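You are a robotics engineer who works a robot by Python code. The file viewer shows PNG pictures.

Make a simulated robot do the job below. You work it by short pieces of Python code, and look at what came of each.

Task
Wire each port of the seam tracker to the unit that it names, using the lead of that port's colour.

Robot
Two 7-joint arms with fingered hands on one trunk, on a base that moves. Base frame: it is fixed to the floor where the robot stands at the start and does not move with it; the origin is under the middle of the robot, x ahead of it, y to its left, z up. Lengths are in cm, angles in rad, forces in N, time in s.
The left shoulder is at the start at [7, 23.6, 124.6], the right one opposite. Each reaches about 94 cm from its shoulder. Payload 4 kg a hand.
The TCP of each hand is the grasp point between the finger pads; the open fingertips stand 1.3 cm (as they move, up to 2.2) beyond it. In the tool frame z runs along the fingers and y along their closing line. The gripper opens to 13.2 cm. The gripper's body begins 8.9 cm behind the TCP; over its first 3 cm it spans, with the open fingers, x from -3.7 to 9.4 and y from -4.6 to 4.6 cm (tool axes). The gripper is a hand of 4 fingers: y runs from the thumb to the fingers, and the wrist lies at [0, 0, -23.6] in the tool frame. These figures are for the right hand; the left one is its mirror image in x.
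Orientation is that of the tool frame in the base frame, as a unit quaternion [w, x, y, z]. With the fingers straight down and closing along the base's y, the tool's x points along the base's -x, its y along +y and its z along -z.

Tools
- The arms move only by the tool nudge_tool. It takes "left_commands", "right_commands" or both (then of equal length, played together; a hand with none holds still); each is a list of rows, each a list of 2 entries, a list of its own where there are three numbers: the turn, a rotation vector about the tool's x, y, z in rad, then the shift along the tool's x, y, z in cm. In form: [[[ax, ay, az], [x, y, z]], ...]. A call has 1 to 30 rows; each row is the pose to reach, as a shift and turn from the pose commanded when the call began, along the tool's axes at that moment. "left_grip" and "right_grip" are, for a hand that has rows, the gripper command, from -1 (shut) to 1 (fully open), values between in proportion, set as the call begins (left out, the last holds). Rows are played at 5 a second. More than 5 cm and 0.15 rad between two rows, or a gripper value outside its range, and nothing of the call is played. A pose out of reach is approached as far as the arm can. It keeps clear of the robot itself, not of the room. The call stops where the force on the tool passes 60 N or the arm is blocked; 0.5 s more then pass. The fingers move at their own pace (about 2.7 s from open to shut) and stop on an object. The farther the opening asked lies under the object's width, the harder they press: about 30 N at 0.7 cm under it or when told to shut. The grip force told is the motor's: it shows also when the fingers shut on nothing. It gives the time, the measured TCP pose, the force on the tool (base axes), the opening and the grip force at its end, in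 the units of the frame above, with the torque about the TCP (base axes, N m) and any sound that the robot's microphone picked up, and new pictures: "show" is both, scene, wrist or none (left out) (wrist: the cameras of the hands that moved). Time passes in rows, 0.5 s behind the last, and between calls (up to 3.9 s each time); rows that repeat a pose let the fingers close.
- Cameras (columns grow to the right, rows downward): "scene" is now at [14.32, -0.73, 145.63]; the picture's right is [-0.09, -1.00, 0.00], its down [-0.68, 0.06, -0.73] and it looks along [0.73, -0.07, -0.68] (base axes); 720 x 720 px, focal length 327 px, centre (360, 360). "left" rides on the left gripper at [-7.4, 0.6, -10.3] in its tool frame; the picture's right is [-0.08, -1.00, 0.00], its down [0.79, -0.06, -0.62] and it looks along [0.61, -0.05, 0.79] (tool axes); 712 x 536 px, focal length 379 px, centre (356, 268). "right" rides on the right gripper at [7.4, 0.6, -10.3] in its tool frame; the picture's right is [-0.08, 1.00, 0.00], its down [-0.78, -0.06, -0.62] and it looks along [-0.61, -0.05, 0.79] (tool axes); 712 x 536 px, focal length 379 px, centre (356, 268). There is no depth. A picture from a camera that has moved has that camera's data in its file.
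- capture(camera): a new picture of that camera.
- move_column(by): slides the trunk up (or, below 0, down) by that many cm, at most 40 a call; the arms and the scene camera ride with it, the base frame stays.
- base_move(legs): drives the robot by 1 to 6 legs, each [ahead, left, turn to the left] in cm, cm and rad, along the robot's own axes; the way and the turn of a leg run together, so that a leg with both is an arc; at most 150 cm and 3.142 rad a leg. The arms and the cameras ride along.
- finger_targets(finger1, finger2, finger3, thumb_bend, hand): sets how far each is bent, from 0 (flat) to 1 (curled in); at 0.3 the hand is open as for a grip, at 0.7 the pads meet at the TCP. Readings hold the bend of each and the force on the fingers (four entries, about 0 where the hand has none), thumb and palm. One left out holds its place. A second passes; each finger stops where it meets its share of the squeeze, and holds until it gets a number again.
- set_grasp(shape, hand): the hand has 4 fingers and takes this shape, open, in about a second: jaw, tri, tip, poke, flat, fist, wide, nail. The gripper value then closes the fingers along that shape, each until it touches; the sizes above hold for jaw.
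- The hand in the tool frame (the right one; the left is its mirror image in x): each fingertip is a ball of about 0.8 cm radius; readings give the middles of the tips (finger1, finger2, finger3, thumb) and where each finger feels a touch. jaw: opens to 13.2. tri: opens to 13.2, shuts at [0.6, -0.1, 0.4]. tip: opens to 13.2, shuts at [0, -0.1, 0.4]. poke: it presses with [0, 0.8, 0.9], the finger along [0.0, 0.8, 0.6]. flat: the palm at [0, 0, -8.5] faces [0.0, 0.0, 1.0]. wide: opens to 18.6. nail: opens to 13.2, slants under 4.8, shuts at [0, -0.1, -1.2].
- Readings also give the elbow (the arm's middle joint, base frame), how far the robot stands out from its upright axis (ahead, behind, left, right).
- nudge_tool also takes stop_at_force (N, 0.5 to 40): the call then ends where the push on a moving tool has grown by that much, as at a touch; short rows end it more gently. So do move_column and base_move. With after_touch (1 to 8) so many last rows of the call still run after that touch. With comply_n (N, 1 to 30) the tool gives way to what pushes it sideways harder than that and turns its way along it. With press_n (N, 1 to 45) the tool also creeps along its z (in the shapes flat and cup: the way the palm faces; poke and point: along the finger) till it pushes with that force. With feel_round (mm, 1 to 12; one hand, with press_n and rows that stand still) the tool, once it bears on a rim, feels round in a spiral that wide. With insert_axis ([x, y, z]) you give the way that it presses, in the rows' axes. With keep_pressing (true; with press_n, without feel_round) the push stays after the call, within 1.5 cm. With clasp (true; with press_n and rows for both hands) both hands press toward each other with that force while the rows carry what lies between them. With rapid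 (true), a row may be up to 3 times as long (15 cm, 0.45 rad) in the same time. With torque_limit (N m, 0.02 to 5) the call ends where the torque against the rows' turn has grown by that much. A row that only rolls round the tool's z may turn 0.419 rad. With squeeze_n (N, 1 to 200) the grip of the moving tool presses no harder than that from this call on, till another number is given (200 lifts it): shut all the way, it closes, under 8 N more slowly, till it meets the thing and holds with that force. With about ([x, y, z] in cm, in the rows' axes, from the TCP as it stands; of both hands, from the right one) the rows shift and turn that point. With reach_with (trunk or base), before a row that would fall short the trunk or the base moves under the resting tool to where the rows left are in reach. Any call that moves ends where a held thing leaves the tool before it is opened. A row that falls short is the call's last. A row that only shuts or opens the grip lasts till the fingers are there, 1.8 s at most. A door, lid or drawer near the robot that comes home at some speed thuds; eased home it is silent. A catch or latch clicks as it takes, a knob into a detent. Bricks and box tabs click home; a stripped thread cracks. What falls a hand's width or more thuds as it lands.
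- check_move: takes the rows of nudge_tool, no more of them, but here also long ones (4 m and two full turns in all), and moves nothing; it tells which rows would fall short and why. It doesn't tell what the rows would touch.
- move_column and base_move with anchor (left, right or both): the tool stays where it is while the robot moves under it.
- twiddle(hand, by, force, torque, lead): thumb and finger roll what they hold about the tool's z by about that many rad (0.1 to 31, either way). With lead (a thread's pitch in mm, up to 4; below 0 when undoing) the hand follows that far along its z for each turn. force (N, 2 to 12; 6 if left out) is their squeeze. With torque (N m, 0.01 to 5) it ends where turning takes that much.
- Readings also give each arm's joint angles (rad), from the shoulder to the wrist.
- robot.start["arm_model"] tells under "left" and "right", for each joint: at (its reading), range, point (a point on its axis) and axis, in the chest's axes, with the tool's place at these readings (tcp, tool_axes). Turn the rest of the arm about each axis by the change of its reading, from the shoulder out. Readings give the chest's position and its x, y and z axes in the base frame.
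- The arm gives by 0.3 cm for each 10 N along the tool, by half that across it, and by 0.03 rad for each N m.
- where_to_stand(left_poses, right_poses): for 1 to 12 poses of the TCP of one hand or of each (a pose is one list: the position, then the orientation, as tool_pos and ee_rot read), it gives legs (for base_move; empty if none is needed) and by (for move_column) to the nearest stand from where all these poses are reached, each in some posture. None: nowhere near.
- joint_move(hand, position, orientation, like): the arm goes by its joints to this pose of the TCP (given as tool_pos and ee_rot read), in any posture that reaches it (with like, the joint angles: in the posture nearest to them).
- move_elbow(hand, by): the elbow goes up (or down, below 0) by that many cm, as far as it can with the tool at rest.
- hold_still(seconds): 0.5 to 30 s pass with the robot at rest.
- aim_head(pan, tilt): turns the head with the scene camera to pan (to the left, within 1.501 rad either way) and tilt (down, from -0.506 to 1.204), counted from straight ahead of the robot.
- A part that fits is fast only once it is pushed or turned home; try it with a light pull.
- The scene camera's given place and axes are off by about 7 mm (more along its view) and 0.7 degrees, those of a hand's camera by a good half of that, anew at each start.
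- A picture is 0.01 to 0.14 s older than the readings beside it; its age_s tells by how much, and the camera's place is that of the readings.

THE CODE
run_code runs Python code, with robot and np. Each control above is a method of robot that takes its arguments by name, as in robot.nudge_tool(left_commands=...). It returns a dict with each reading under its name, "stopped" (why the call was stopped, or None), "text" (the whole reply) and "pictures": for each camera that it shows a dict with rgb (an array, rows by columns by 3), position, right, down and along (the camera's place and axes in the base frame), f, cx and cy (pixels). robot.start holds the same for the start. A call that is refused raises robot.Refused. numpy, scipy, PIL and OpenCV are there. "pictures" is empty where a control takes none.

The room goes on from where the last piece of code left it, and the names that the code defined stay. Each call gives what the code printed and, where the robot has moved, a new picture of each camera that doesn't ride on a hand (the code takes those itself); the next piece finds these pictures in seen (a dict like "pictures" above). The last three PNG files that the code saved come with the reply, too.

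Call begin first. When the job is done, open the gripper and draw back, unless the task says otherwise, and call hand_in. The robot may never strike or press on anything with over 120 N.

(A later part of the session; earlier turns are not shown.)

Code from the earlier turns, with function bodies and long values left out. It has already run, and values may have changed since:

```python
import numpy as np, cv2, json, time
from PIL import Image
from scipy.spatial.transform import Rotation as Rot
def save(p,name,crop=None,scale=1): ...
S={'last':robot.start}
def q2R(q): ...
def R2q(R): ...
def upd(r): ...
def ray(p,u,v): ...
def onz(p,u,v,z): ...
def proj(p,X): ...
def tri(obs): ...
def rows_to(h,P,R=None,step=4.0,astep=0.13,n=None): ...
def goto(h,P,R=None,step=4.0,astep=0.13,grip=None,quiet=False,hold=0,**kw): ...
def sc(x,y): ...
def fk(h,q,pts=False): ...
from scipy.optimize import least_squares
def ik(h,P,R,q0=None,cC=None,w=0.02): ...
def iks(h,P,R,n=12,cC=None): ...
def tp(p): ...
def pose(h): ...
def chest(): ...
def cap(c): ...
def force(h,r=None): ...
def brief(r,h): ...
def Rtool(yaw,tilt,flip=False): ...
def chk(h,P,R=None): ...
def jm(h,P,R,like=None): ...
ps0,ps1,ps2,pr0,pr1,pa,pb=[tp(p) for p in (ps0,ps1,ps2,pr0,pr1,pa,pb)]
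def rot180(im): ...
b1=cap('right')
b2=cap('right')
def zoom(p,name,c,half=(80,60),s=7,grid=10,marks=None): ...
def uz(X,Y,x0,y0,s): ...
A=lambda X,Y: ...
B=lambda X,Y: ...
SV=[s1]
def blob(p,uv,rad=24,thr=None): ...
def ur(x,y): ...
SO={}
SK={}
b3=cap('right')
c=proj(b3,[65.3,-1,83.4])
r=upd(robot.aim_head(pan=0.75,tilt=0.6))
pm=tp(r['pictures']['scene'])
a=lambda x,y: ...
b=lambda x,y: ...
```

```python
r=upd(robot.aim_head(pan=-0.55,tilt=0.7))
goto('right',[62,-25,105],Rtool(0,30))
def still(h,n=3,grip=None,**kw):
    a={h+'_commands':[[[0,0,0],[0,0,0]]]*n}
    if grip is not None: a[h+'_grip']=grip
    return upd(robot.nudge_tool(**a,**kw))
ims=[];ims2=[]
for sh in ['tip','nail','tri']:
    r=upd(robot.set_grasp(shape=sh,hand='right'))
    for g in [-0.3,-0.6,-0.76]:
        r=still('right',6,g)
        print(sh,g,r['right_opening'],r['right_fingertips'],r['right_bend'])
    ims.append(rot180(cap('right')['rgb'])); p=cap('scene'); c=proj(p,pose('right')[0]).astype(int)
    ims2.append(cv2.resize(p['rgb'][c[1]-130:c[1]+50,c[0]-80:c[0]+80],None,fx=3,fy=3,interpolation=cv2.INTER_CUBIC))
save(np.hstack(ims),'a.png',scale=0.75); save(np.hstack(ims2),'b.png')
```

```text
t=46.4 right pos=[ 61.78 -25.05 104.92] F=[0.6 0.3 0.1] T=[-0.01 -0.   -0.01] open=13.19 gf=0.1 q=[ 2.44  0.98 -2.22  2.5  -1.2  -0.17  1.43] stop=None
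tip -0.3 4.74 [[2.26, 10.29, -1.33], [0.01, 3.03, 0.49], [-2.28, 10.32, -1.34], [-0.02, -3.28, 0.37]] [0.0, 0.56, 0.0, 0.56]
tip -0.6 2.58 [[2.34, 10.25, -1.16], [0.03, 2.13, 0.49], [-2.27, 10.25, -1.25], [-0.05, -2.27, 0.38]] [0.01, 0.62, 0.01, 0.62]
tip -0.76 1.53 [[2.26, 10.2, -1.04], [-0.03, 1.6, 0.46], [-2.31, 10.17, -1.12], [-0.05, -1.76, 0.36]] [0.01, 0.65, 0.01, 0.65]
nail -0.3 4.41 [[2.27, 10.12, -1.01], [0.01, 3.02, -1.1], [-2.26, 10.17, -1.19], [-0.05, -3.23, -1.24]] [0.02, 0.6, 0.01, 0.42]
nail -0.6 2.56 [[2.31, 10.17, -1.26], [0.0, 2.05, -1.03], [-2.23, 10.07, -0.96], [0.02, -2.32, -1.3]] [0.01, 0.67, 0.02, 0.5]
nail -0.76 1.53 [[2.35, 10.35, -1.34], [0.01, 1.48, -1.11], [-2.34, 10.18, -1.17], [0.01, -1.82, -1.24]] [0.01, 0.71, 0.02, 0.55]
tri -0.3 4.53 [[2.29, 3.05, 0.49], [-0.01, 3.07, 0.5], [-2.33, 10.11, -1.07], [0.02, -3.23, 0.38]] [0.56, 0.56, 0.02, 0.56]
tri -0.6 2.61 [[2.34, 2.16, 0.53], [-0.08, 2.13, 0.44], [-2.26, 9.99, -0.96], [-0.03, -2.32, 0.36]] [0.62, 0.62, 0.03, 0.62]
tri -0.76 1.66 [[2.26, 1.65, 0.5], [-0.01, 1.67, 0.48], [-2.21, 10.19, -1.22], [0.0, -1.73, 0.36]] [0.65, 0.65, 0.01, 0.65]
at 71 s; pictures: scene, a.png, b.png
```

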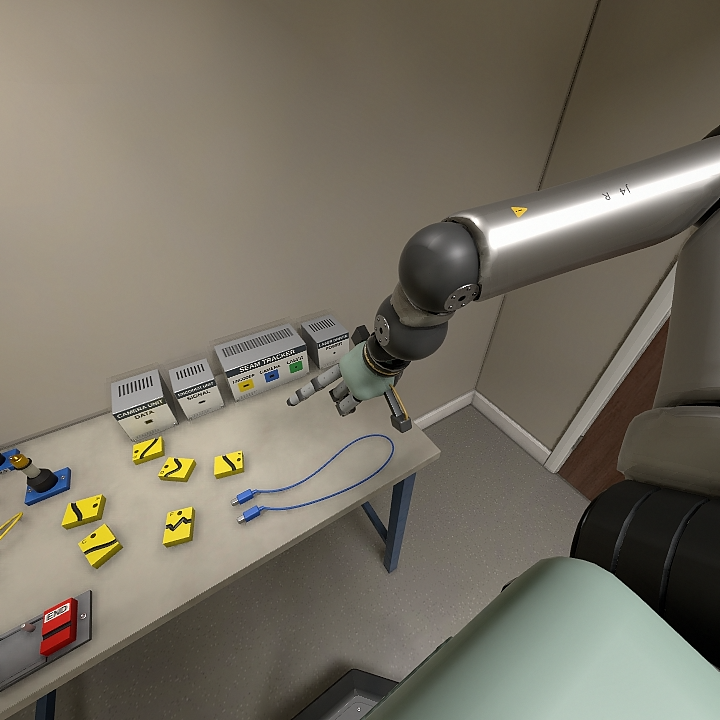

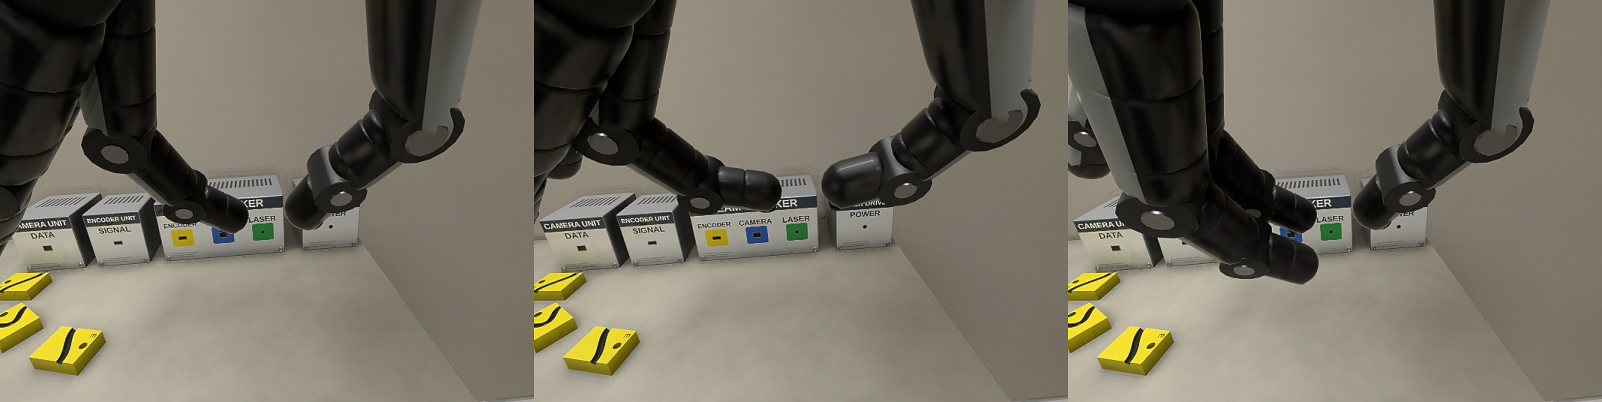

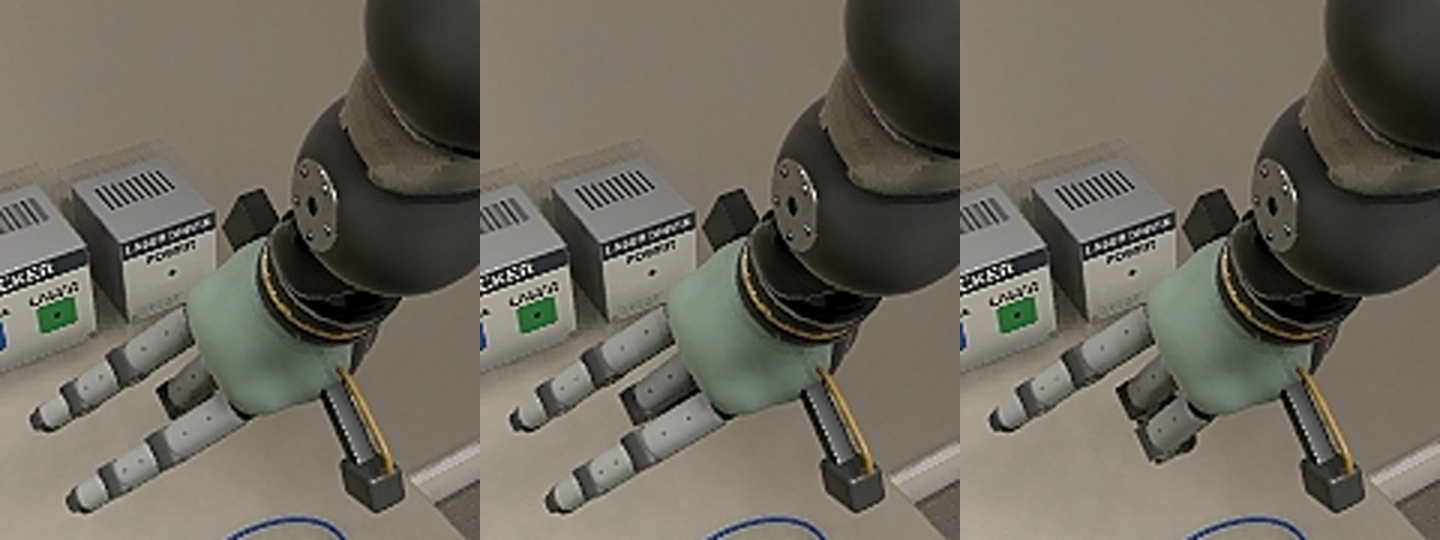

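```python
r=upd(robot.aim_head(pan=0.45,tilt=0.75))
print(S['last']['left_joint angles'])
for P,R in [([68,40,105],Rtool(45,0)),([72,50,100],Rtool(90,0)),([72,50,100],Rtool(-90,0)),([72,50,100],Rtool(0,0,True)),([72,50,100],Rtool(0,0))]:
    print(ik('left',P,R)); chk('left',P,R)
```

```text
[-0.415, 2.546, 0.497, 1.85, -1.115, 0.773, -2.213]
(array([-0.629,  2.408,  0.427,  1.694, -1.091,  0.593, -1.639]), np.float64(0.0002646029136120281), np.float64(0.15735370601473253))
every row is in reach
(array([-0.83 ,  2.41 ,  0.324,  1.346, -0.995,  0.662, -1.1  ]), np.float64(0.00032478196868814755), np.float64(0.15597012228717944))
every row is in reach
(array([-0.639,  2.546,  0.308,  2.159, -0.91 , -0.034, -2.982]), np.float64(2.468077771744432), np.float64(0.020000000000000462))
left hand would fall short: row 4, 5, 6, 7, 8 (row 4: joint 2, 7 at its end (1 is at the shoulder); short by 1.6 cm and 0.105 rad; another posture of the arm reaches the last pose; with reach_with the robot looks for a place from which the rows are in reach)
(array([-0.83 ,  2.409,  0.325,  1.345, -0.997,  0.661,  0.47 ]), np.float64(0.00032423513933883667), np.float64(0.15663964730530333))
left hand would fall short: row 4, 5, 6, 7, 8, 9, 10, 11, 12, 13, 14, 15, 16 (row 4: joint 2, 7 at its end (1 is at the shoulder); short by 0.4 cm and 0.052 rad; another posture of the arm reaches the last pose; with reach_with the robot looks for a place from which the rows are in reach)
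(array([-0.798,  2.457,  0.22 ,  1.372, -0.881,  0.707, -2.601]), np.float64(0.0003591197808897417), np.float64(0.10831641198337572))
every row is in reach
at 72 s; pictures: scene
```

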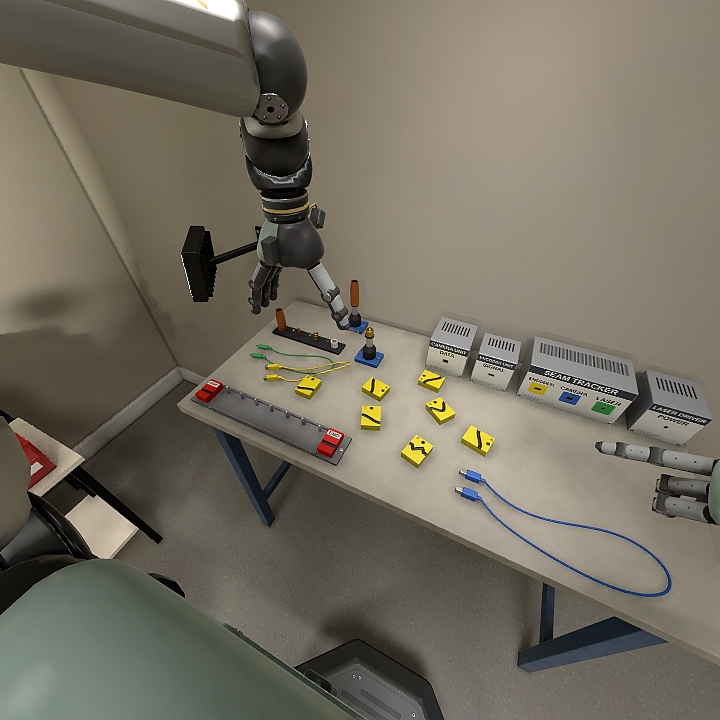

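```python
goto('left',[70,46,104],Rtool(90,0))
chk('left',[73,50,97],Rtool(170,0))
goto('left',[73,50,97],Rtool(170,0))
y1=cap('left'); save(rot180(y1['rgb']),'a.png',scale=1.6)
```

```text
t=76.1 left pos=[ 70.08  46.01 104.01] F=[-0.   0.8 -0.5] T=[-0.01  0.03  0.  ] open=13.16 gf=0.1 q=[-0.73  2.33  0.5   1.5  -1.22  0.56 -1.08] stop=None
every row is in reach
t=78.9 left pos=[72.96 49.96 97.04] F=[-0.8  0.3  0.5] T=[ 0.01 -0.04 -0.01] open=13.16 gf=0.0 q=[-0.99  2.31  0.59  1.28 -1.16  0.51  0.19] stop=None
at 79 s; pictures: scene, a.png
```

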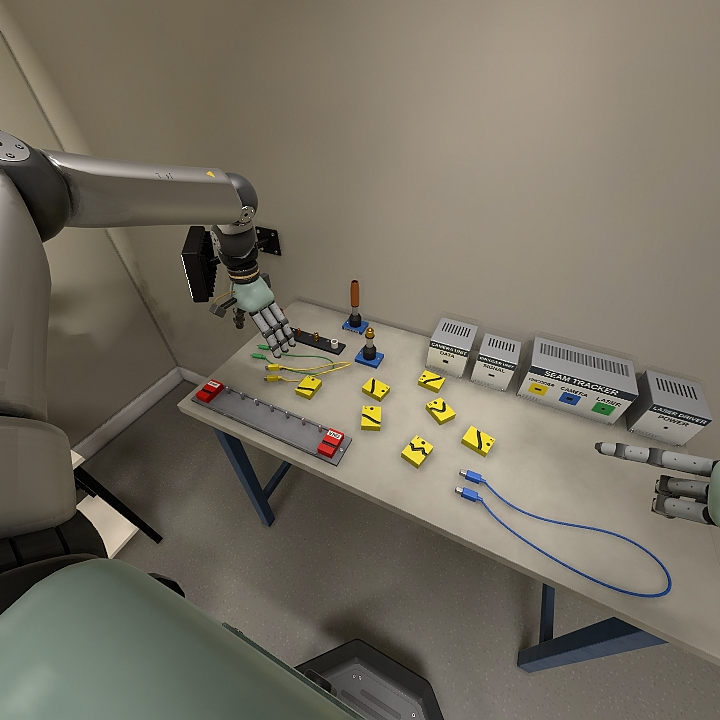

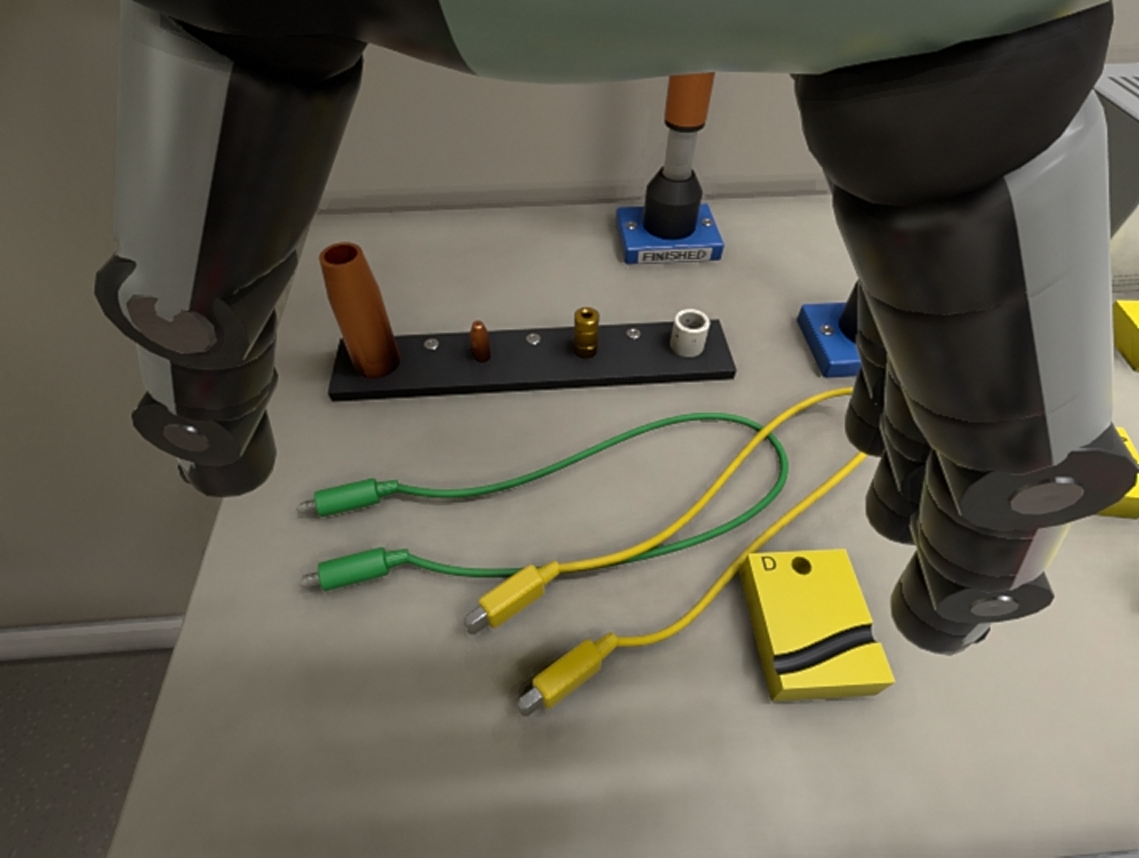

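```python
goto('left',[75,53,90],Rtool(170,0))
y2=cap('left'); save(rot180(y2['rgb']),'a.png',scale=1.6)
goto('left',[73,53,90],Rtool(120,0))
y3=cap('left'); save(rot180(y3['rgb']),'b.png',scale=1.6)
goto('left',[72,50,102],Rtool(120,0))
```

```text
t=79.8 left pos=[74.96 53.03 89.99] F=[ 0.   0.4 -0.9] T=[ 0.03 -0.01  0.03] open=13.16 gf=0.1 q=[-1.16  2.4   0.46  1.09 -0.92  0.62  0.22] stop=None
t=81.6 left pos=[73.12 52.93 89.86] F=[ 0.1 -0.1  0.3] T=[0.02 0.   0.02] open=13.16 gf=0.0 q=[-1.03  2.43  0.22  1.26 -0.7   0.64 -0.49] stop=None
t=82.9 left pos=[ 71.93  50.04 102.04] F=[ 0.3  0.7 -0.3] T=[-0.    0.01 -0.02] open=13.16 gf=0.0 q=[-0.75  2.44  0.25  1.38 -0.97  0.71 -0.56] stop=None
at 83 s; pictures: scene, a.png, b.png
```

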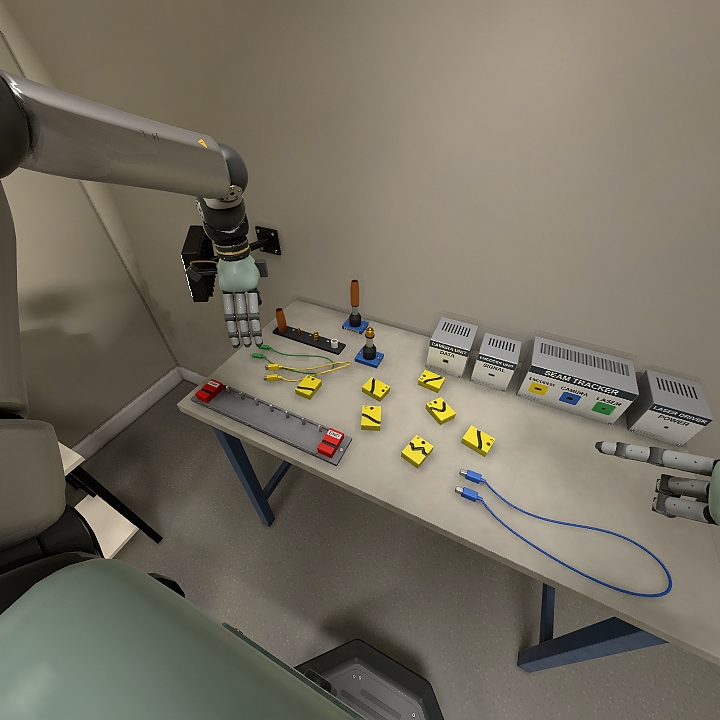

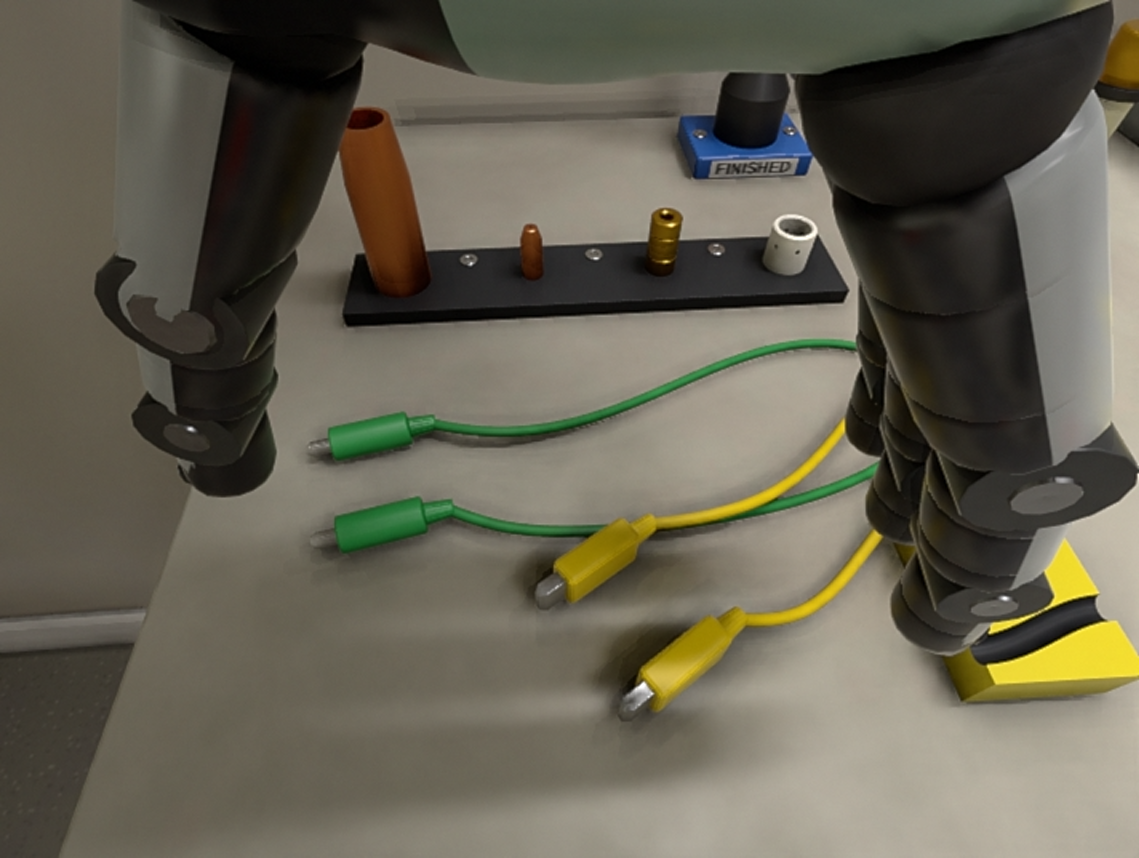

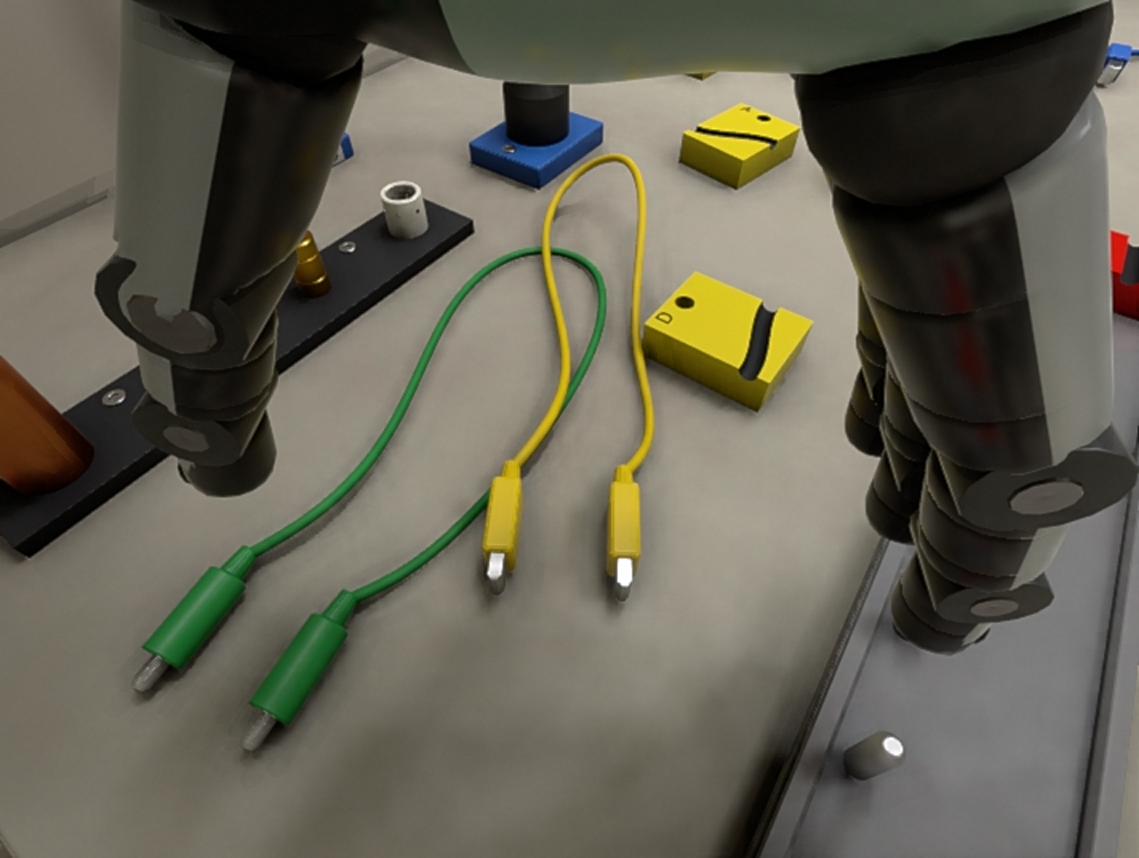

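```python
r=upd(robot.aim_head(pan=0,tilt=0.85))
r=upd(robot.set_grasp(shape='jaw',hand='right')); still('right',2,1.0)
CR=[]
for P,R in [([74,-3,93],Rtool(0,0)),([74,-3,91],Rtool(45,10)),([75,-1,91],Rtool(90,0)),([76,0,92],Rtool(90,30)),([77,0,92],Rtool(125,0)),([75,-1,95],Rtool(60,-15)),([76,0,92],Rtool(0,30)),([76,-2,92],Rtool(-45,10)),([76,0,92],Rtool(-80,0)),([78,0,92],Rtool(-20,-15))]:
    goto('right',P,R); CR.append(cap('right'))
save(np.vstack([np.hstack([CR[i]['rgb'] for i in range(j,j+5)]) for j in (0,5)]),'a.png',scale=0.5)
```

```text
t=88.3 right pos=[74.11 -3.15 92.78] F=[0.4 0.6 0.3] T=[ 0.03 -0.03  0.02] open=13.09 gf=0.0 q=[ 1.92  0.08 -2.15  1.36 -1.1   0.43  1.29] stop=None
t=90.9 right pos=[73.93 -2.94 91.02] F=[-0.3 -0.5 -0.7] T=[-0.01 -0.04 -0.01] open=13.09 gf=0.2 q=[ 1.95  0.19 -2.23  1.58 -0.83  0.27  0.63] stop=None
t=92.8 right pos=[74.92 -0.89 91.06] F=[-0.4  0.9  0. ] T=[-0.01  0.05  0.01] open=13.09 gf=0.1 q=[ 1.91 -0.02 -2.26  1.29 -0.98  0.5  -0.24] stop=None
t=94.2 right pos=[76.   -0.22 91.92] F=[-0.5 -0.1  0.2] T=[-0.03 -0.04  0.02] open=13.09 gf=0.1 q=[ 1.78  0.4  -2.09  1.46 -0.64  0.45 -0.33] stop=None
t=96.1 right pos=[77.1   0.06 92.01] F=[ 0.2 -0.3  0. ] T=[ 0.01  0.04 -0.01] open=13.09 gf=0.0 q=[ 1.9  -0.09 -2.28  1.14 -1.01  0.59 -0.91] stop=None
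t=98.4 right pos=[75.08 -0.87 94.93] F=[-0.   0.2 -0.1] T=[ 0.03 -0.    0.01] open=13.09 gf=0.0 q=[ 1.87 -0.35 -2.46  0.79 -1.33  0.9  -0.04] stop=None
t=100.9 right pos=[75.83 -0.07 92.08] F=[ 0.3 -0.4  0.3] T=[ 0.01  0.   -0.03] open=13.09 gf=0.0 q=[ 1.79  0.15 -1.97  1.69 -1.16 -0.35  1.52] stop=None
t=102.8 right pos=[76.03 -2.04 91.97] F=[ 0.7 -0.1  0.1] T=[0.   0.03 0.  ] open=13.09 gf=0.0 q=[ 1.84 -0.01 -2.08  1.26 -1.24  0.24  2.05] stop=None
t=104.1 right pos=[75.98 -0.14 91.95] F=[-0.7  0.7 -0.3] T=[ 0.01  0.   -0.02] open=13.09 gf=0.1 q=[ 1.78  0.   -1.99  1.12 -1.28  0.36  2.52] stop=None
t=106.4 right pos=[77.91  0.14 92.06] F=[-0.7  0.9  0.4] T=[ 0.01 -0.02  0.  ] open=13.09 gf=0.1 q=[ 1.78 -0.25 -2.53  0.68 -1.01  1.13  1.42] stop=None
at 106 s; pictures: scene, a.png
```

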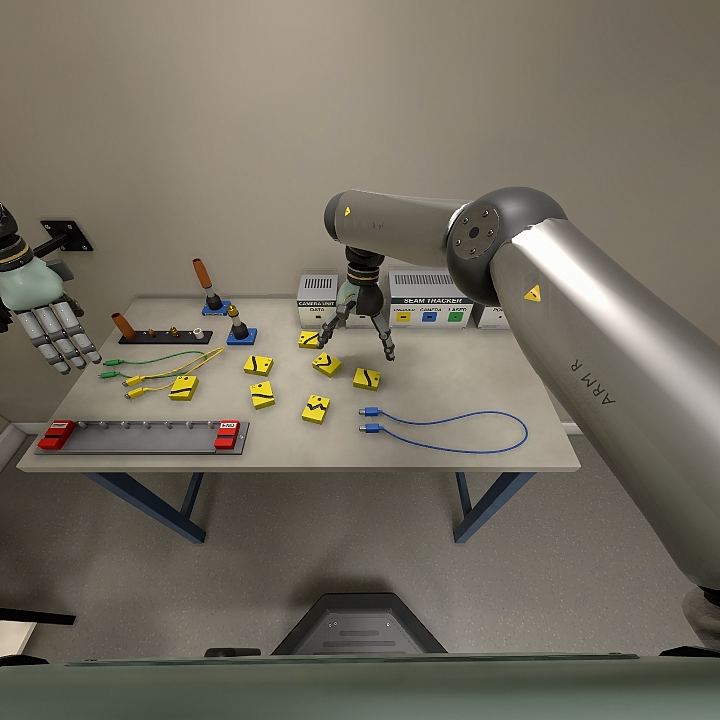

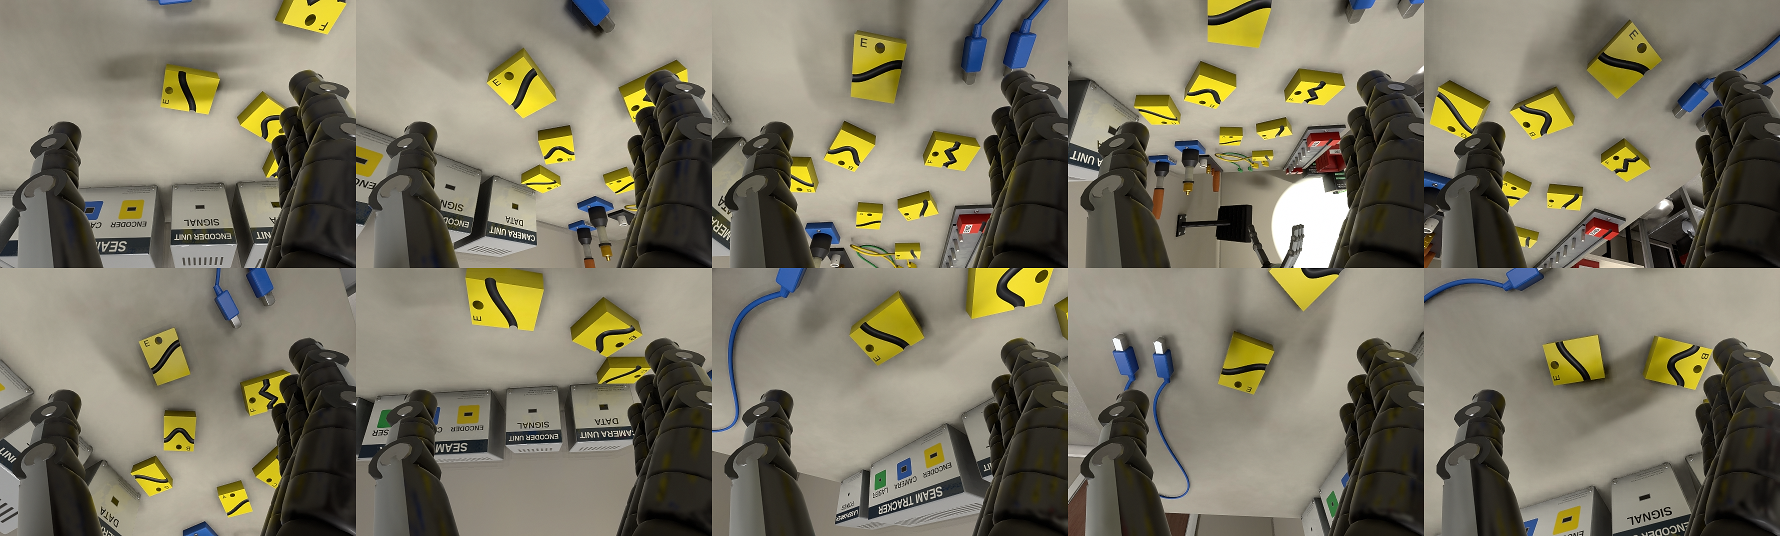

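```python
goto('right',[72,-12,98],Rtool(0,0))
def dots(p):
    im=p['rgb'].astype(float); yel=((im[...,0]-im[...,2])>70)&((im[...,1]-im[...,2])>60)&(im[...,0]>140)
    n,lab,st,ce=cv2.connectedComponentsWithStats((~yel).astype(np.uint8),connectivity=4)
    out=[]
    for i in range(1,n):
        if 15<st[i,4]<900:
            ys,xs=np.nonzero(lab==i); cv=np.cov(xs,ys); ar=4*np.pi*np.sqrt(max(np.linalg.det(cv),1e-9))
            if st[i,4]/ar>0.95 and im[ys,xs,0].mean()<130: out.append(ce[i])
    return out
allp=CR+[b1,b2]+SV[6:8]
cand=[[onz(p,*d,84.3) for d in dots(p)] for p in allp]
DOT={}
for p,cs in zip(allp,cand):
    for d,c in zip(dots(p),cs):
        for k in DOT:
            if np.linalg.norm(DOT[k]['X'][:2]-c[:2])<1.3: DOT[k]['o'].append((p,*d)); break
        else: DOT[len(DOT)]={'X':c,'o':[(p,*d)]}
tracks=[]
for k,v in DOT.items():
    if len(v['o'])>=3: X,res=tri(v['o']); print(k,len(v['o']),X,np.round(res,2)); tracks.append(v['o'])
names=list(SK.keys())
for k in names:
    o=[x for j,x in enumerate(SO[k]) if not(k=='las' and j==0)]
    for p in CR:
        uv=proj(p,SK[k])
        if 30<uv[0]<680 and 30<uv[1]<505 and (SK[k]-p['position'])@p['along']>0:
            b=blob(p,uv,rad=14)
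            if b is not None and 10<len(b[1])/16<300 and np.ptp(b[1],axis=0).max()<24: o.append((p,*b[0]))
    print(k,len(o),tri(o)); tracks.append(o)
def corr(p,x):
    Rc=np.c_[p['right'],p['down'],p['along']]; q=dict(p)
    q['position']=p['position']+Rc@x[:3]; Rn=Rc@Rot.from_rotvec(x[3:6]).as_matrix()
    q['right'],q['down'],q['along']=Rn.T
    if len(x)>6: q['f']=p['f']*(1+x[6])
    return q
def ba(tracks,nf=6):
    X0=np.array([tri(o)[0] for o in tracks])
    def f(v):
        x=v[:nf];Xs=v[nf:].reshape(-1,3); r=[]
        for o,X in zip(tracks,Xs):
            for p,u,w in o: r+=list(proj(corr(p,x),X)-[u,w])
        return np.r_[r,x[:3]/0.4,x[3:6]/0.007]
    s=least_squares(f,np.r_[np.zeros(nf),X0.ravel()],loss='soft_l1')
    print('rms before',np.sqrt(np.mean(f(np.r_[np.zeros(nf),X0.ravel()])**2)),'after',np.sqrt(np.mean(s.fun**2)))
    cov=np.linalg.inv(s.jac.T@s.jac); print('sd',np.sqrt(np.diag(cov))[:nf])
    return s.x[:nf],s.x[nf:].reshape(-1,3)
xr,Xs=ba(tracks); print(xr);print(Xs)
print(ba(tracks,7))
```

```text
t=108.2 right pos=[ 72.04 -12.07  98.12] F=[0.6 0.1 0.3] T=[-0.01 -0.    0.  ] open=13.09 gf=0.0 q=[ 2.06  0.33 -2.17  1.61 -1.13  0.44  1.24] stop=None
0 6 [69.922  8.528 84.227] [0.07 0.09 0.1  0.22 0.14 0.19]
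1 11 [75.51  -4.202 84.265] [0.09 0.06 0.02 0.09 0.13 0.33 0.06 0.05 0.04 0.12 0.17]
2 10 [81.941  9.274 84.246] [0.12 0.1  0.2  0.12 0.11 0.28 0.12 0.02 0.12 0.17]
3 4 [79.935 21.572 84.655] [0.06 0.06 0.05 0.1 ]
4 7 [89.35  14.344 84.2  ] [0.23 0.19 0.16 0.13 0.15 0.17 0.38]
5 4 [73.755 22.198 84.36 ] [0.13 0.19 0.15 0.15]
enc 5 (array([ 93.321, -11.981,  87.049]), [0.030731387681054257, 0.02909602113442781, 0.018984880074043364, 0.0270579662470224, 0.03983160972007432])
cam 5 (array([ 93.364, -18.745,  87.046]), [0.04220939866208696, 0.1522885558880063, 0.06265018655547329, 0.05105147318254085, 0.2500122162962628])
las 3 (array([ 93.335, -25.634,  86.918]), [0.09168743035955187, 0.09493174620819472, 0.10157048334622787])
pow 4 (array([ 93.263, -37.346,  86.992]), [0.09146057837537949, 0.054004315439808215, 0.15329195844395743, 0.16744668055275175])
sig 5 (array([93.587, -1.3  , 87.024]), [0.08078100847550831, 0.0785602942818443, 0.025320982926274885, 0.1852440269826673, 0.05807995841477646])
data 4 (array([94.044, 10.274, 86.742]), [0.1535349417509126, 0.08191085267486355, 0.15802553108614065, 0.10196100663090672])
rms before 1.949714210071227 after 1.1537014473954388
sd [0.046 0.077 0.052 0.002 0.002 0.001]
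[-0.053 -0.345  0.574 -0.003  0.003  0.004]
[[ 70.007   8.355  84.007]
 [ 75.485  -4.158  83.889]
 [ 81.805   9.111  83.973]
 [ 79.886  21.206  84.354]
 [ 89.046  13.974  84.049]
 [ 73.809  21.621  84.251]
 [ 93.776 -11.978  86.541]
 [ 93.725 -18.756  86.533]
 [ 93.807 -25.671  86.44 ]
 [ 93.723 -37.396  86.438]
 [ 94.042  -1.317  86.452]
 [ 93.982  10.243  86.521]]
rms before 1.949714210071227 after 1.1457449914894735
sd [0.046 0.085 0.117 0.003 0.002 0.001 0.006]
(array([-0.053, -0.31 ,  0.667, -0.001,  0.002,  0.004, -0.006]), array([[ 70.002,   8.354,  84.017],
       [ 75.483,  -4.158,  83.903],
       [ 81.812,   9.111,  83.983],
       [ 79.9  ,  21.273,  84.333],
       [ 89.084,  14.005,  84.029],
       [ 73.802,  21.695,  84.223],
       [ 93.767, -11.979,  86.554],
       [ 93.723, -18.76 ,  86.545],
       [ 93.809, -25.674,  86.452],
       [ 93.704, -37.385,  86.457],
       [ 94.035,  -1.319,  86.466],
       [ 93.976,  10.245,  86.533]]))
at 108 s; pictures: scene
```

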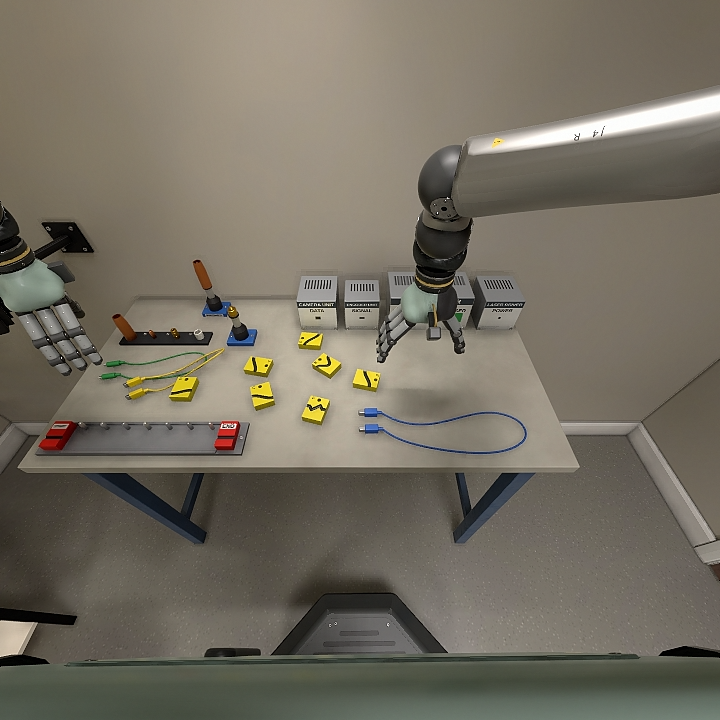

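```python
XC={'right':xr.copy(),'left':np.zeros(6),'scene':np.zeros(6)}
def cap0(c): return tp(robot.capture(camera=c)['pictures'][c])
def cap(c):
    raw=cap0(c); p=corr(raw,XC[c]); p['raw']=raw
    if c!='scene': p['pose']=pose(c); p['tips']=np.array(S['last'][c+'_fingertips'])
    return p
def tipsW(h):
    p,R=pose(h); return p+np.array(S['last'][h+'_fingertips'])@R.T
r=upd(robot.set_grasp(shape='tip',hand='right')); still('right',8,-0.76)
goto('right',[78,-25,86],Rtool(0,0))
p=cap('right')
im=cv2.resize(p['rgb'],None,fx=4,fy=4,interpolation=cv2.INTER_CUBIC)
for q,col in [(p,(0,255,0)),(p['raw'],(255,0,0))]:
    for T in tipsW('right')[[1,3]]:
        c=(proj(q,T)+.5)*4; rad=0.8*q['f']/((T-q['position'])@q['along'])*4
        cv2.circle(im,(int(c[0]),int(c[1])),int(rad),col,1)
save(im,'a.png',(900,800,1900,1500))
r=goto('right',[78,-25,82.8],Rtool(0,0),step=0.15,stop_at_force=3)
print(tipsW('right')); print(r['text'])
goto('right',[78,-25,88],Rtool(0,0))
```

```text
t=116.2 right pos=[ 78.05 -24.96  85.99] F=[-1.   0.1  0.1] T=[-0.01  0.04  0.  ] open=1.55 gf=0.0 q=[ 1.76  0.47 -2.19  1.27 -1.1   0.31  0.82] stop=None
t=120.8 right pos=[ 78.13 -24.94  83.49] F=[-0.1  0.4  0.1] T=[ 0.05  0.02 -0.03] open=1.61 gf=0.0 q=[ 1.71  0.46 -2.19  1.24 -1.07  0.29  0.81] stop=stopped in row 20 (right hand): the force on the tool changed by as much as was asked; the commanded pose now lies on the row's line, as far along as the tool got
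[[ 75.798 -14.765  84.73 ]
 [ 78.051 -23.376  82.94 ]
 [ 80.369 -14.817  84.46 ]
 [ 78.183 -26.766  83.18 ]]
clock: 120.8
left_tool_pos: [79.73, 36.51, 102.06]
left_ee_rot: [-0.001, 0.817, -0.577, -0.001]
left_force: [1.1, -0.1, 0.1]
left_wrist_torque: [0.03, -0.04, 0.01]
left_opening: 13.16
left_grip_force: 0.1
left_shape: jaw
left_bend: [0.3, 0.3, 0.3, 0.3]
left_finger forces: [0.1, 0.1, 0.0, 0.1, 0.0, 0.0]
left_fingertips: [[-2.3, 7.4, 0.55], [-0.01, 7.41, 0.5], [2.33, 7.36, 0.5], [-0.01, -7.57, 0.4]]
left_joint angles: [-0.749, 2.438, 0.251, 1.386, -0.97, 0.703, -0.555]
left_elbow: [50.1, 36.93, 141.87]
right_tool_pos: [72.4, -38.52, 83.49]
right_ee_rot: [0.0, 0.088, 0.996, 0.0]
right_force: [0.0, 0.4, 0.1]
right_wrist_torque: [0.05, 0.01, -0.03]
right_opening: 1.61
right_grip_force: 0.0
right_shape: tip
right_bend: [0.01, 0.65, 0.02, 0.65]
right_finger forces: [0.0, 0.0, 0.1, 0.0, 0.0, 0.0]
right_fingertips: [[2.29, 10.18, -1.24], [0.07, 1.56, 0.55], [-2.28, 10.11, -0.97], [-0.05, -1.83, 0.31]]
right_joint angles: [1.707, 0.457, -2.19, 1.236, -1.07, 0.29, 0.812]
right_elbow: [46.71, -45.55, 126.59]
right joints allow a turn about the tool's z of: [2.443, -4.014]
trunk travel left (down, up): [-72.2, 21.8]
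robot x, y, heading: [14.43, -2.6, -0.179]
stands out: [68.7, 28.8, 59.1, 45.0]
chest position: [15.21, -2.68, 124.17]
chest axes: [[0.9836, -0.1805, -0.0042], [0.1805, 0.9836, -0.0008], [0.0043, 0.0, 1.0]]
head pan, tilt: [0.0, 0.85]
stopped in row 20 (right hand): the force on the tool changed by as much as was asked; the commanded pose now lies on the row's line, as far along as the tool got
t=122.1 right pos=[ 77.97 -25.13  87.97] F=[0.1 0.3 0.8] T=[ 0.01 -0.01  0.03] open=1.61 gf=0.1 q=[ 1.78  0.49 -2.16  1.29 -1.14  0.31  0.82] stop=None
at 122 s; pictures: scene, a.png
```

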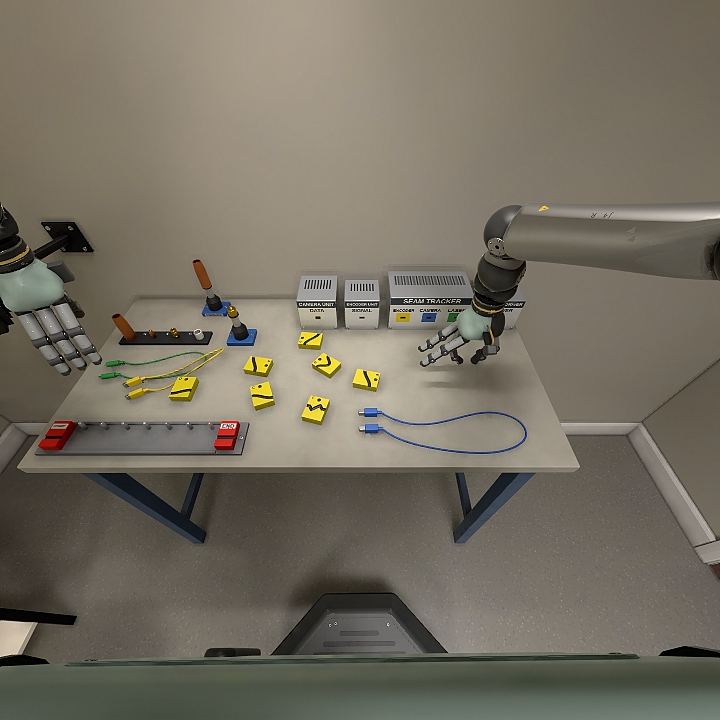

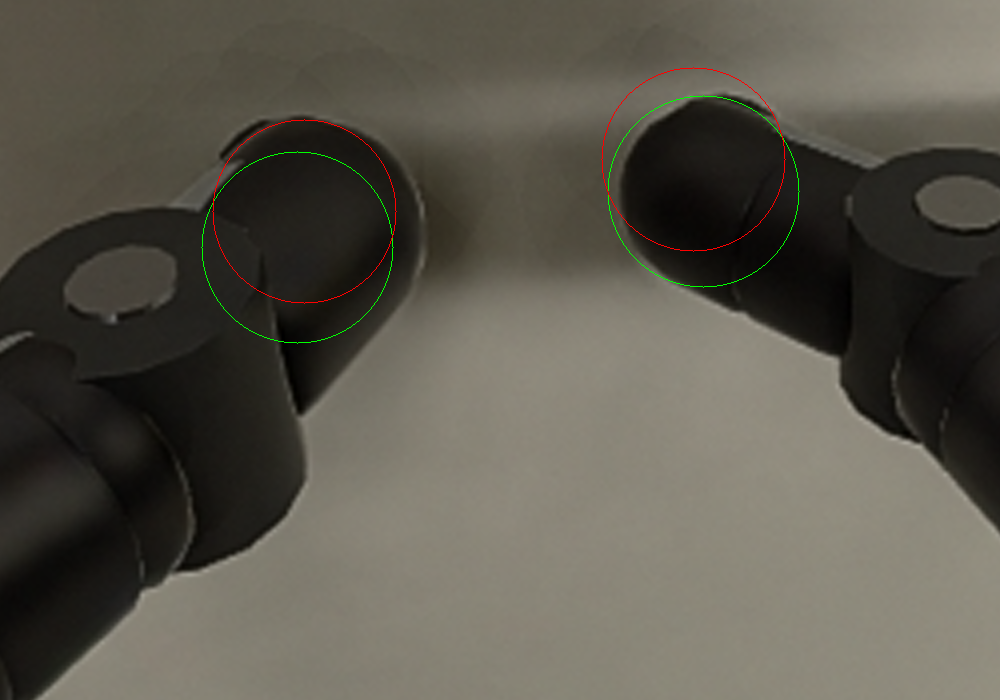

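```python
ZT=82.17
from scipy.spatial import ConvexHull
from scipy.ndimage import map_coordinates, gaussian_filter
# plug frame: x along the plug (toward the nose), y wide way, z narrow way; origin at the middle of the body's front face
PL={'blue':dict(L=2.8,W=1.65,H=1.3,nl=1.35,nw=1.2,nh=0.8,r=0.15),'yellow':dict(L=2.8,W=1.6,H=0.9,nl=1.2,nw=1.2,nh=0.45,r=0.15),'green':dict(L=3.0,W=1.2,H=1.2,nl=1.0,nw=0.55,nh=0.55,r=0.08,round=True)}
def Rplug(yaw,pitch=0,roll=0): return Rot.from_euler('ZYX',[yaw,-pitch,roll],degrees=True).as_matrix()
def ypr(R):
    e=Rot.from_matrix(R).as_euler('ZYX',degrees=True); return np.array([e[0],-e[1],e[2]])
_sp=np.array([[np.cos(a)*np.cos(b),np.sin(a)*np.cos(b),np.sin(b)] for a in np.arange(0,6.28,0.3927) for b in np.linspace(-1.5708,1.5708,9)])
def body_pts(m):
    r=m['r']
    if m.get('round'):
        a=np.arange(0,6.283,0.1309); c=np.array([[x,(m['W']/2-d)*np.cos(t),(m['W']/2-d)*np.sin(t)] for x,d in((0,r),(-r,0),(-m['L']+r,0),(-m['L'],r)) for t in a]); return c
    c=np.array([[x,y,z] for x in(-r,-m['L']+r) for y in(-m['W']/2+r,m['W']/2-r) for z in(-m['H']/2+r,m['H']/2-r)])
    return (c[:,None]+r*_sp[None]).reshape(-1,3)
def nose_pts(m,ch=0.2):
    if m.get('round'):
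        a=np.arange(0,6.283,0.26); ch=0.15
        return np.array([[x,(m['nw']/2-d)*np.cos(t),(m['nw']/2-d)*np.sin(t)] for x,d in((0,0),(m['nl']-ch,0),(m['nl'],ch)) for t in a])
    ch=min(ch,m['nh']*0.3)
    return np.array([[x,sy*(m['nw']/2-d),sz*(m['nh']/2-d)] for x,d in((0,0),(m['nl']-ch,0),(m['nl'],ch)) for sy in(-1,1) for sz in(-1,1)])
def relief_pts(m):
    a=np.arange(0,6.283,0.5); return np.array([[x,r*np.cos(t),r*np.sin(t)] for x,r in((-m['L'],0.42),(-m['L']-1.15,0.33)) for t in a])
def projN(p,X):
    d=X-p['position']; z=d@p['along']; return np.c_[p['cx']+p['f']*(d@p['right'])/z,p['cy']+p['f']*(d@p['down'])/z]
def hull(p,X):
    uv=projN(p,X); h=ConvexHull(uv); return uv[h.vertices],h.vertices
def cmap(p,col):
    im=p['rgb'].astype(float)+6; R,G,B=im[...,0],im[...,1],im[...,2]; s=R+G+B
    return {'blue':(B-R)/s,'yellow':(np.minimum(R,G)-B)/s,'green':(G-np.maximum(R,B))/s}[col]
def overlay(p,col,P,R,name=None,half=(70,55),s=7,extra=None,rot=False):
    m=PL[col]; c=proj(p,P+R@[-0.8,0,0]); x0=int(max(0,c[0]-half[0]));y0=int(max(0,c[1]-half[1]))
    im=np.ascontiguousarray(p['rgb'][y0:y0+2*half[1],x0:x0+2*half[0]])
    im=cv2.copyMakeBorder(im,0,2*half[1]-im.shape[0],0,2*half[0]-im.shape[1],0)
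    im=cv2.resize(im,None,fx=s,fy=s,interpolation=cv2.INTER_CUBIC)
    im=(255*(im/255.)**0.7).astype(np.uint8)
    for X,cc in((body_pts(m),(255,0,0)),(nose_pts(m),(255,0,255))):
        uv,_=hull(p,P+X@R.T); cv2.polylines(im,[((uv-[x0,y0]+.5)*s).astype(np.int32)],True,cc,1)
    if extra is not None:
        for X in extra:
            uv=projN(p,np.array(X)); cv2.polylines(im,[((uv-[x0,y0]+.5)*s).astype(np.int32)],True,(0,255,255),1)
    if rot: im=rot180(im)
    if name: Image.fromarray(im).save(name)
    return im
def fitplug(pics,col,P,R,free='xyzYPR',dims=False,iters=(8,5,3,2),prior=None,verbose=True):
    m=dict(PL[col]); P=np.array(P,float); maps=[gaussian_filter(cmap(p,col),0.5) for p in pics]
    for rad in iters:
        B=body_pts(m); data=[]
        for p,M in zip(pics,maps):
            uv,idx=hull(p,P+B@R.T); n=len(uv)
            ex=[cv2.convexHull(projN(p,P+X@R.T).astype(np.float32)) for X in(nose_pts(m),relief_pts(m))]
            for i in range(n):
                a,b=uv[i],uv[(i+1)%n]; L=np.linalg.norm(b-a)
                if L<1.5 : continue
                nn=np.array([b[1]-a[1],a[0]-b[0]])/L
                for t in (np.arange(int(L/1.5))+.5)/int(L/1.5):
                    q=a+t*(b-a)
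                    if any(cv2.pointPolygonTest(e,(float(q[0]),float(q[1])),True)>-2 for e in ex): continue
                    ss=np.arange(-rad-2,rad+2.01,0.25); pts=q+ss[:,None]*nn
                    if pts.min()<0 or pts[:,0].max()>M.shape[1]-1 or pts[:,1].max()>M.shape[0]-1: continue
                    rgb=np.array([map_coordinates(p['rgb'][...,k].astype(float),[pts[:,1],pts[:,0]],order=1) for k in range(3)]).T if False else p['_f'][np.round(pts[:,1]).astype(int),np.round(pts[:,0]).astype(int)] if '_f' in p else p['rgb'][np.round(pts[:,1]).astype(int),np.round(pts[:,0]).astype(int)].astype(float)
                    v=map_coordinates(M,[pts[:,1],pts[:,0]],order=1); g=np.gradient(v)[8:-8]; k=np.argmin(g)+8
                    if v[k-7]-v[k+7]<0.1: continue
                    if rgb[k+7].max()<p.get('dark',48): continue
                    # subpixel by unmixing the colours either side
                    w=p['rgb'][int(pts[:,1].min()):int(pts[:,1].max())+2,int(pts[:,0].min()):int(pts[:,0].max())+2].astype(float)
                    cc=np.array([map_coordinates(w[...,j],[pts[k-7:k+8,1]-int(pts[:,1].min()),pts[k-7:k+8,0]-int(pts[:,0].min())],order=1,mode='nearest') for j in range(3)]).T
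                    d=cc[0]-cc[-1]; al=np.clip((cc-cc[-1])@d/(d@d+1e-9),0,1); off=ss[k-7]-0.125+al.sum()*0.25
                    data.append((p,idx[i],idx[(i+1)%n],t,nn,q+off*nn))
        if len(data)<10: print('too few edges',len(data)); return P,R,m
        fi=['xyzYPR'.index(c) for c in free]
        def unpack(v):
            x=np.zeros(6);x[fi]=v[:len(fi)]; mm=dict(m)
            if dims:
                mm['L']+=v[-3];mm['W']+=v[-2];mm['H']+=v[-1]
            e=ypr(R)+np.degrees(x[3:]); return P+x[:3],Rplug(*e),mm
        grp={}
        for d in data: grp.setdefault(id(d[0]),[]).append(d)
        G=[(g[0][0],)+tuple(np.array([d[k] for d in g]) for k in range(1,6)) for g in grp.values()]
        def f(v):
            Pn,Rn,mm=unpack(v); Bw=Pn+body_pts(mm)@Rn.T; r=[]
            for p,i0,i1,t,nn,e in G:
                a=projN(p,Bw[i0]);b=projN(p,Bw[i1]); r.append(((a+t[:,None]*(b-a)-e)*nn).sum(1))
            if prior is not None: r.append(np.atleast_1d(prior(Pn,Rn)))
            return np.r_[np.concatenate(r),v*1.0]
        s=least_squares(f,np.zeros(len(fi)+(3 if dims else 0)),loss='cauchy',f_scale=0.5 if rad<4 else 1.5)
        P,R,m=unpack(s.x)
    if verbose: print(col,'P',P,'ypr',ypr(R),'n',len(data),'med res',np.median(np.abs(s.fun[:len(data)])).round(2),({k:round(m[k],2) for k in 'LWH'} if dims else ''))
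    return P,R,m
cb=[corr(p,xr) for p in (b1,b2,b3,CR[2],CR[5],CR[8])]
Pf,Rf,m=fitplug(cb,'blue',[67.35,-1.45,83.0],Rplug(90,0,90),dims=True)
Pn,Rn,m2=fitplug(cb,'blue',[63.35,-1.5,83.0],Rplug(90,0,90),dims=True)
for k in 'LWH': PL['blue'][k]=(m[k]+m2[k])/2
save(np.vstack([np.hstack([overlay(p,'blue',Pf,Rf,half=(60,50),s=4) for p in cb[j:j+3]]) for j in (0,3)]),'a.png')
```

```text
blue P [67.289 -1.436 82.881] ypr [90.497 -0.156 91.447] n 435 med res 0.98 {'L': np.float64(2.78), 'W': np.float64(1.74), 'H': np.float64(1.26)}
blue P [63.307 -1.51  82.937] ypr [90.843  0.214 88.613] n 441 med res 0.32 {'L': np.float64(2.73), 'W': np.float64(1.74), 'H': np.float64(1.3)}
at 122 s; pictures: a.png
```

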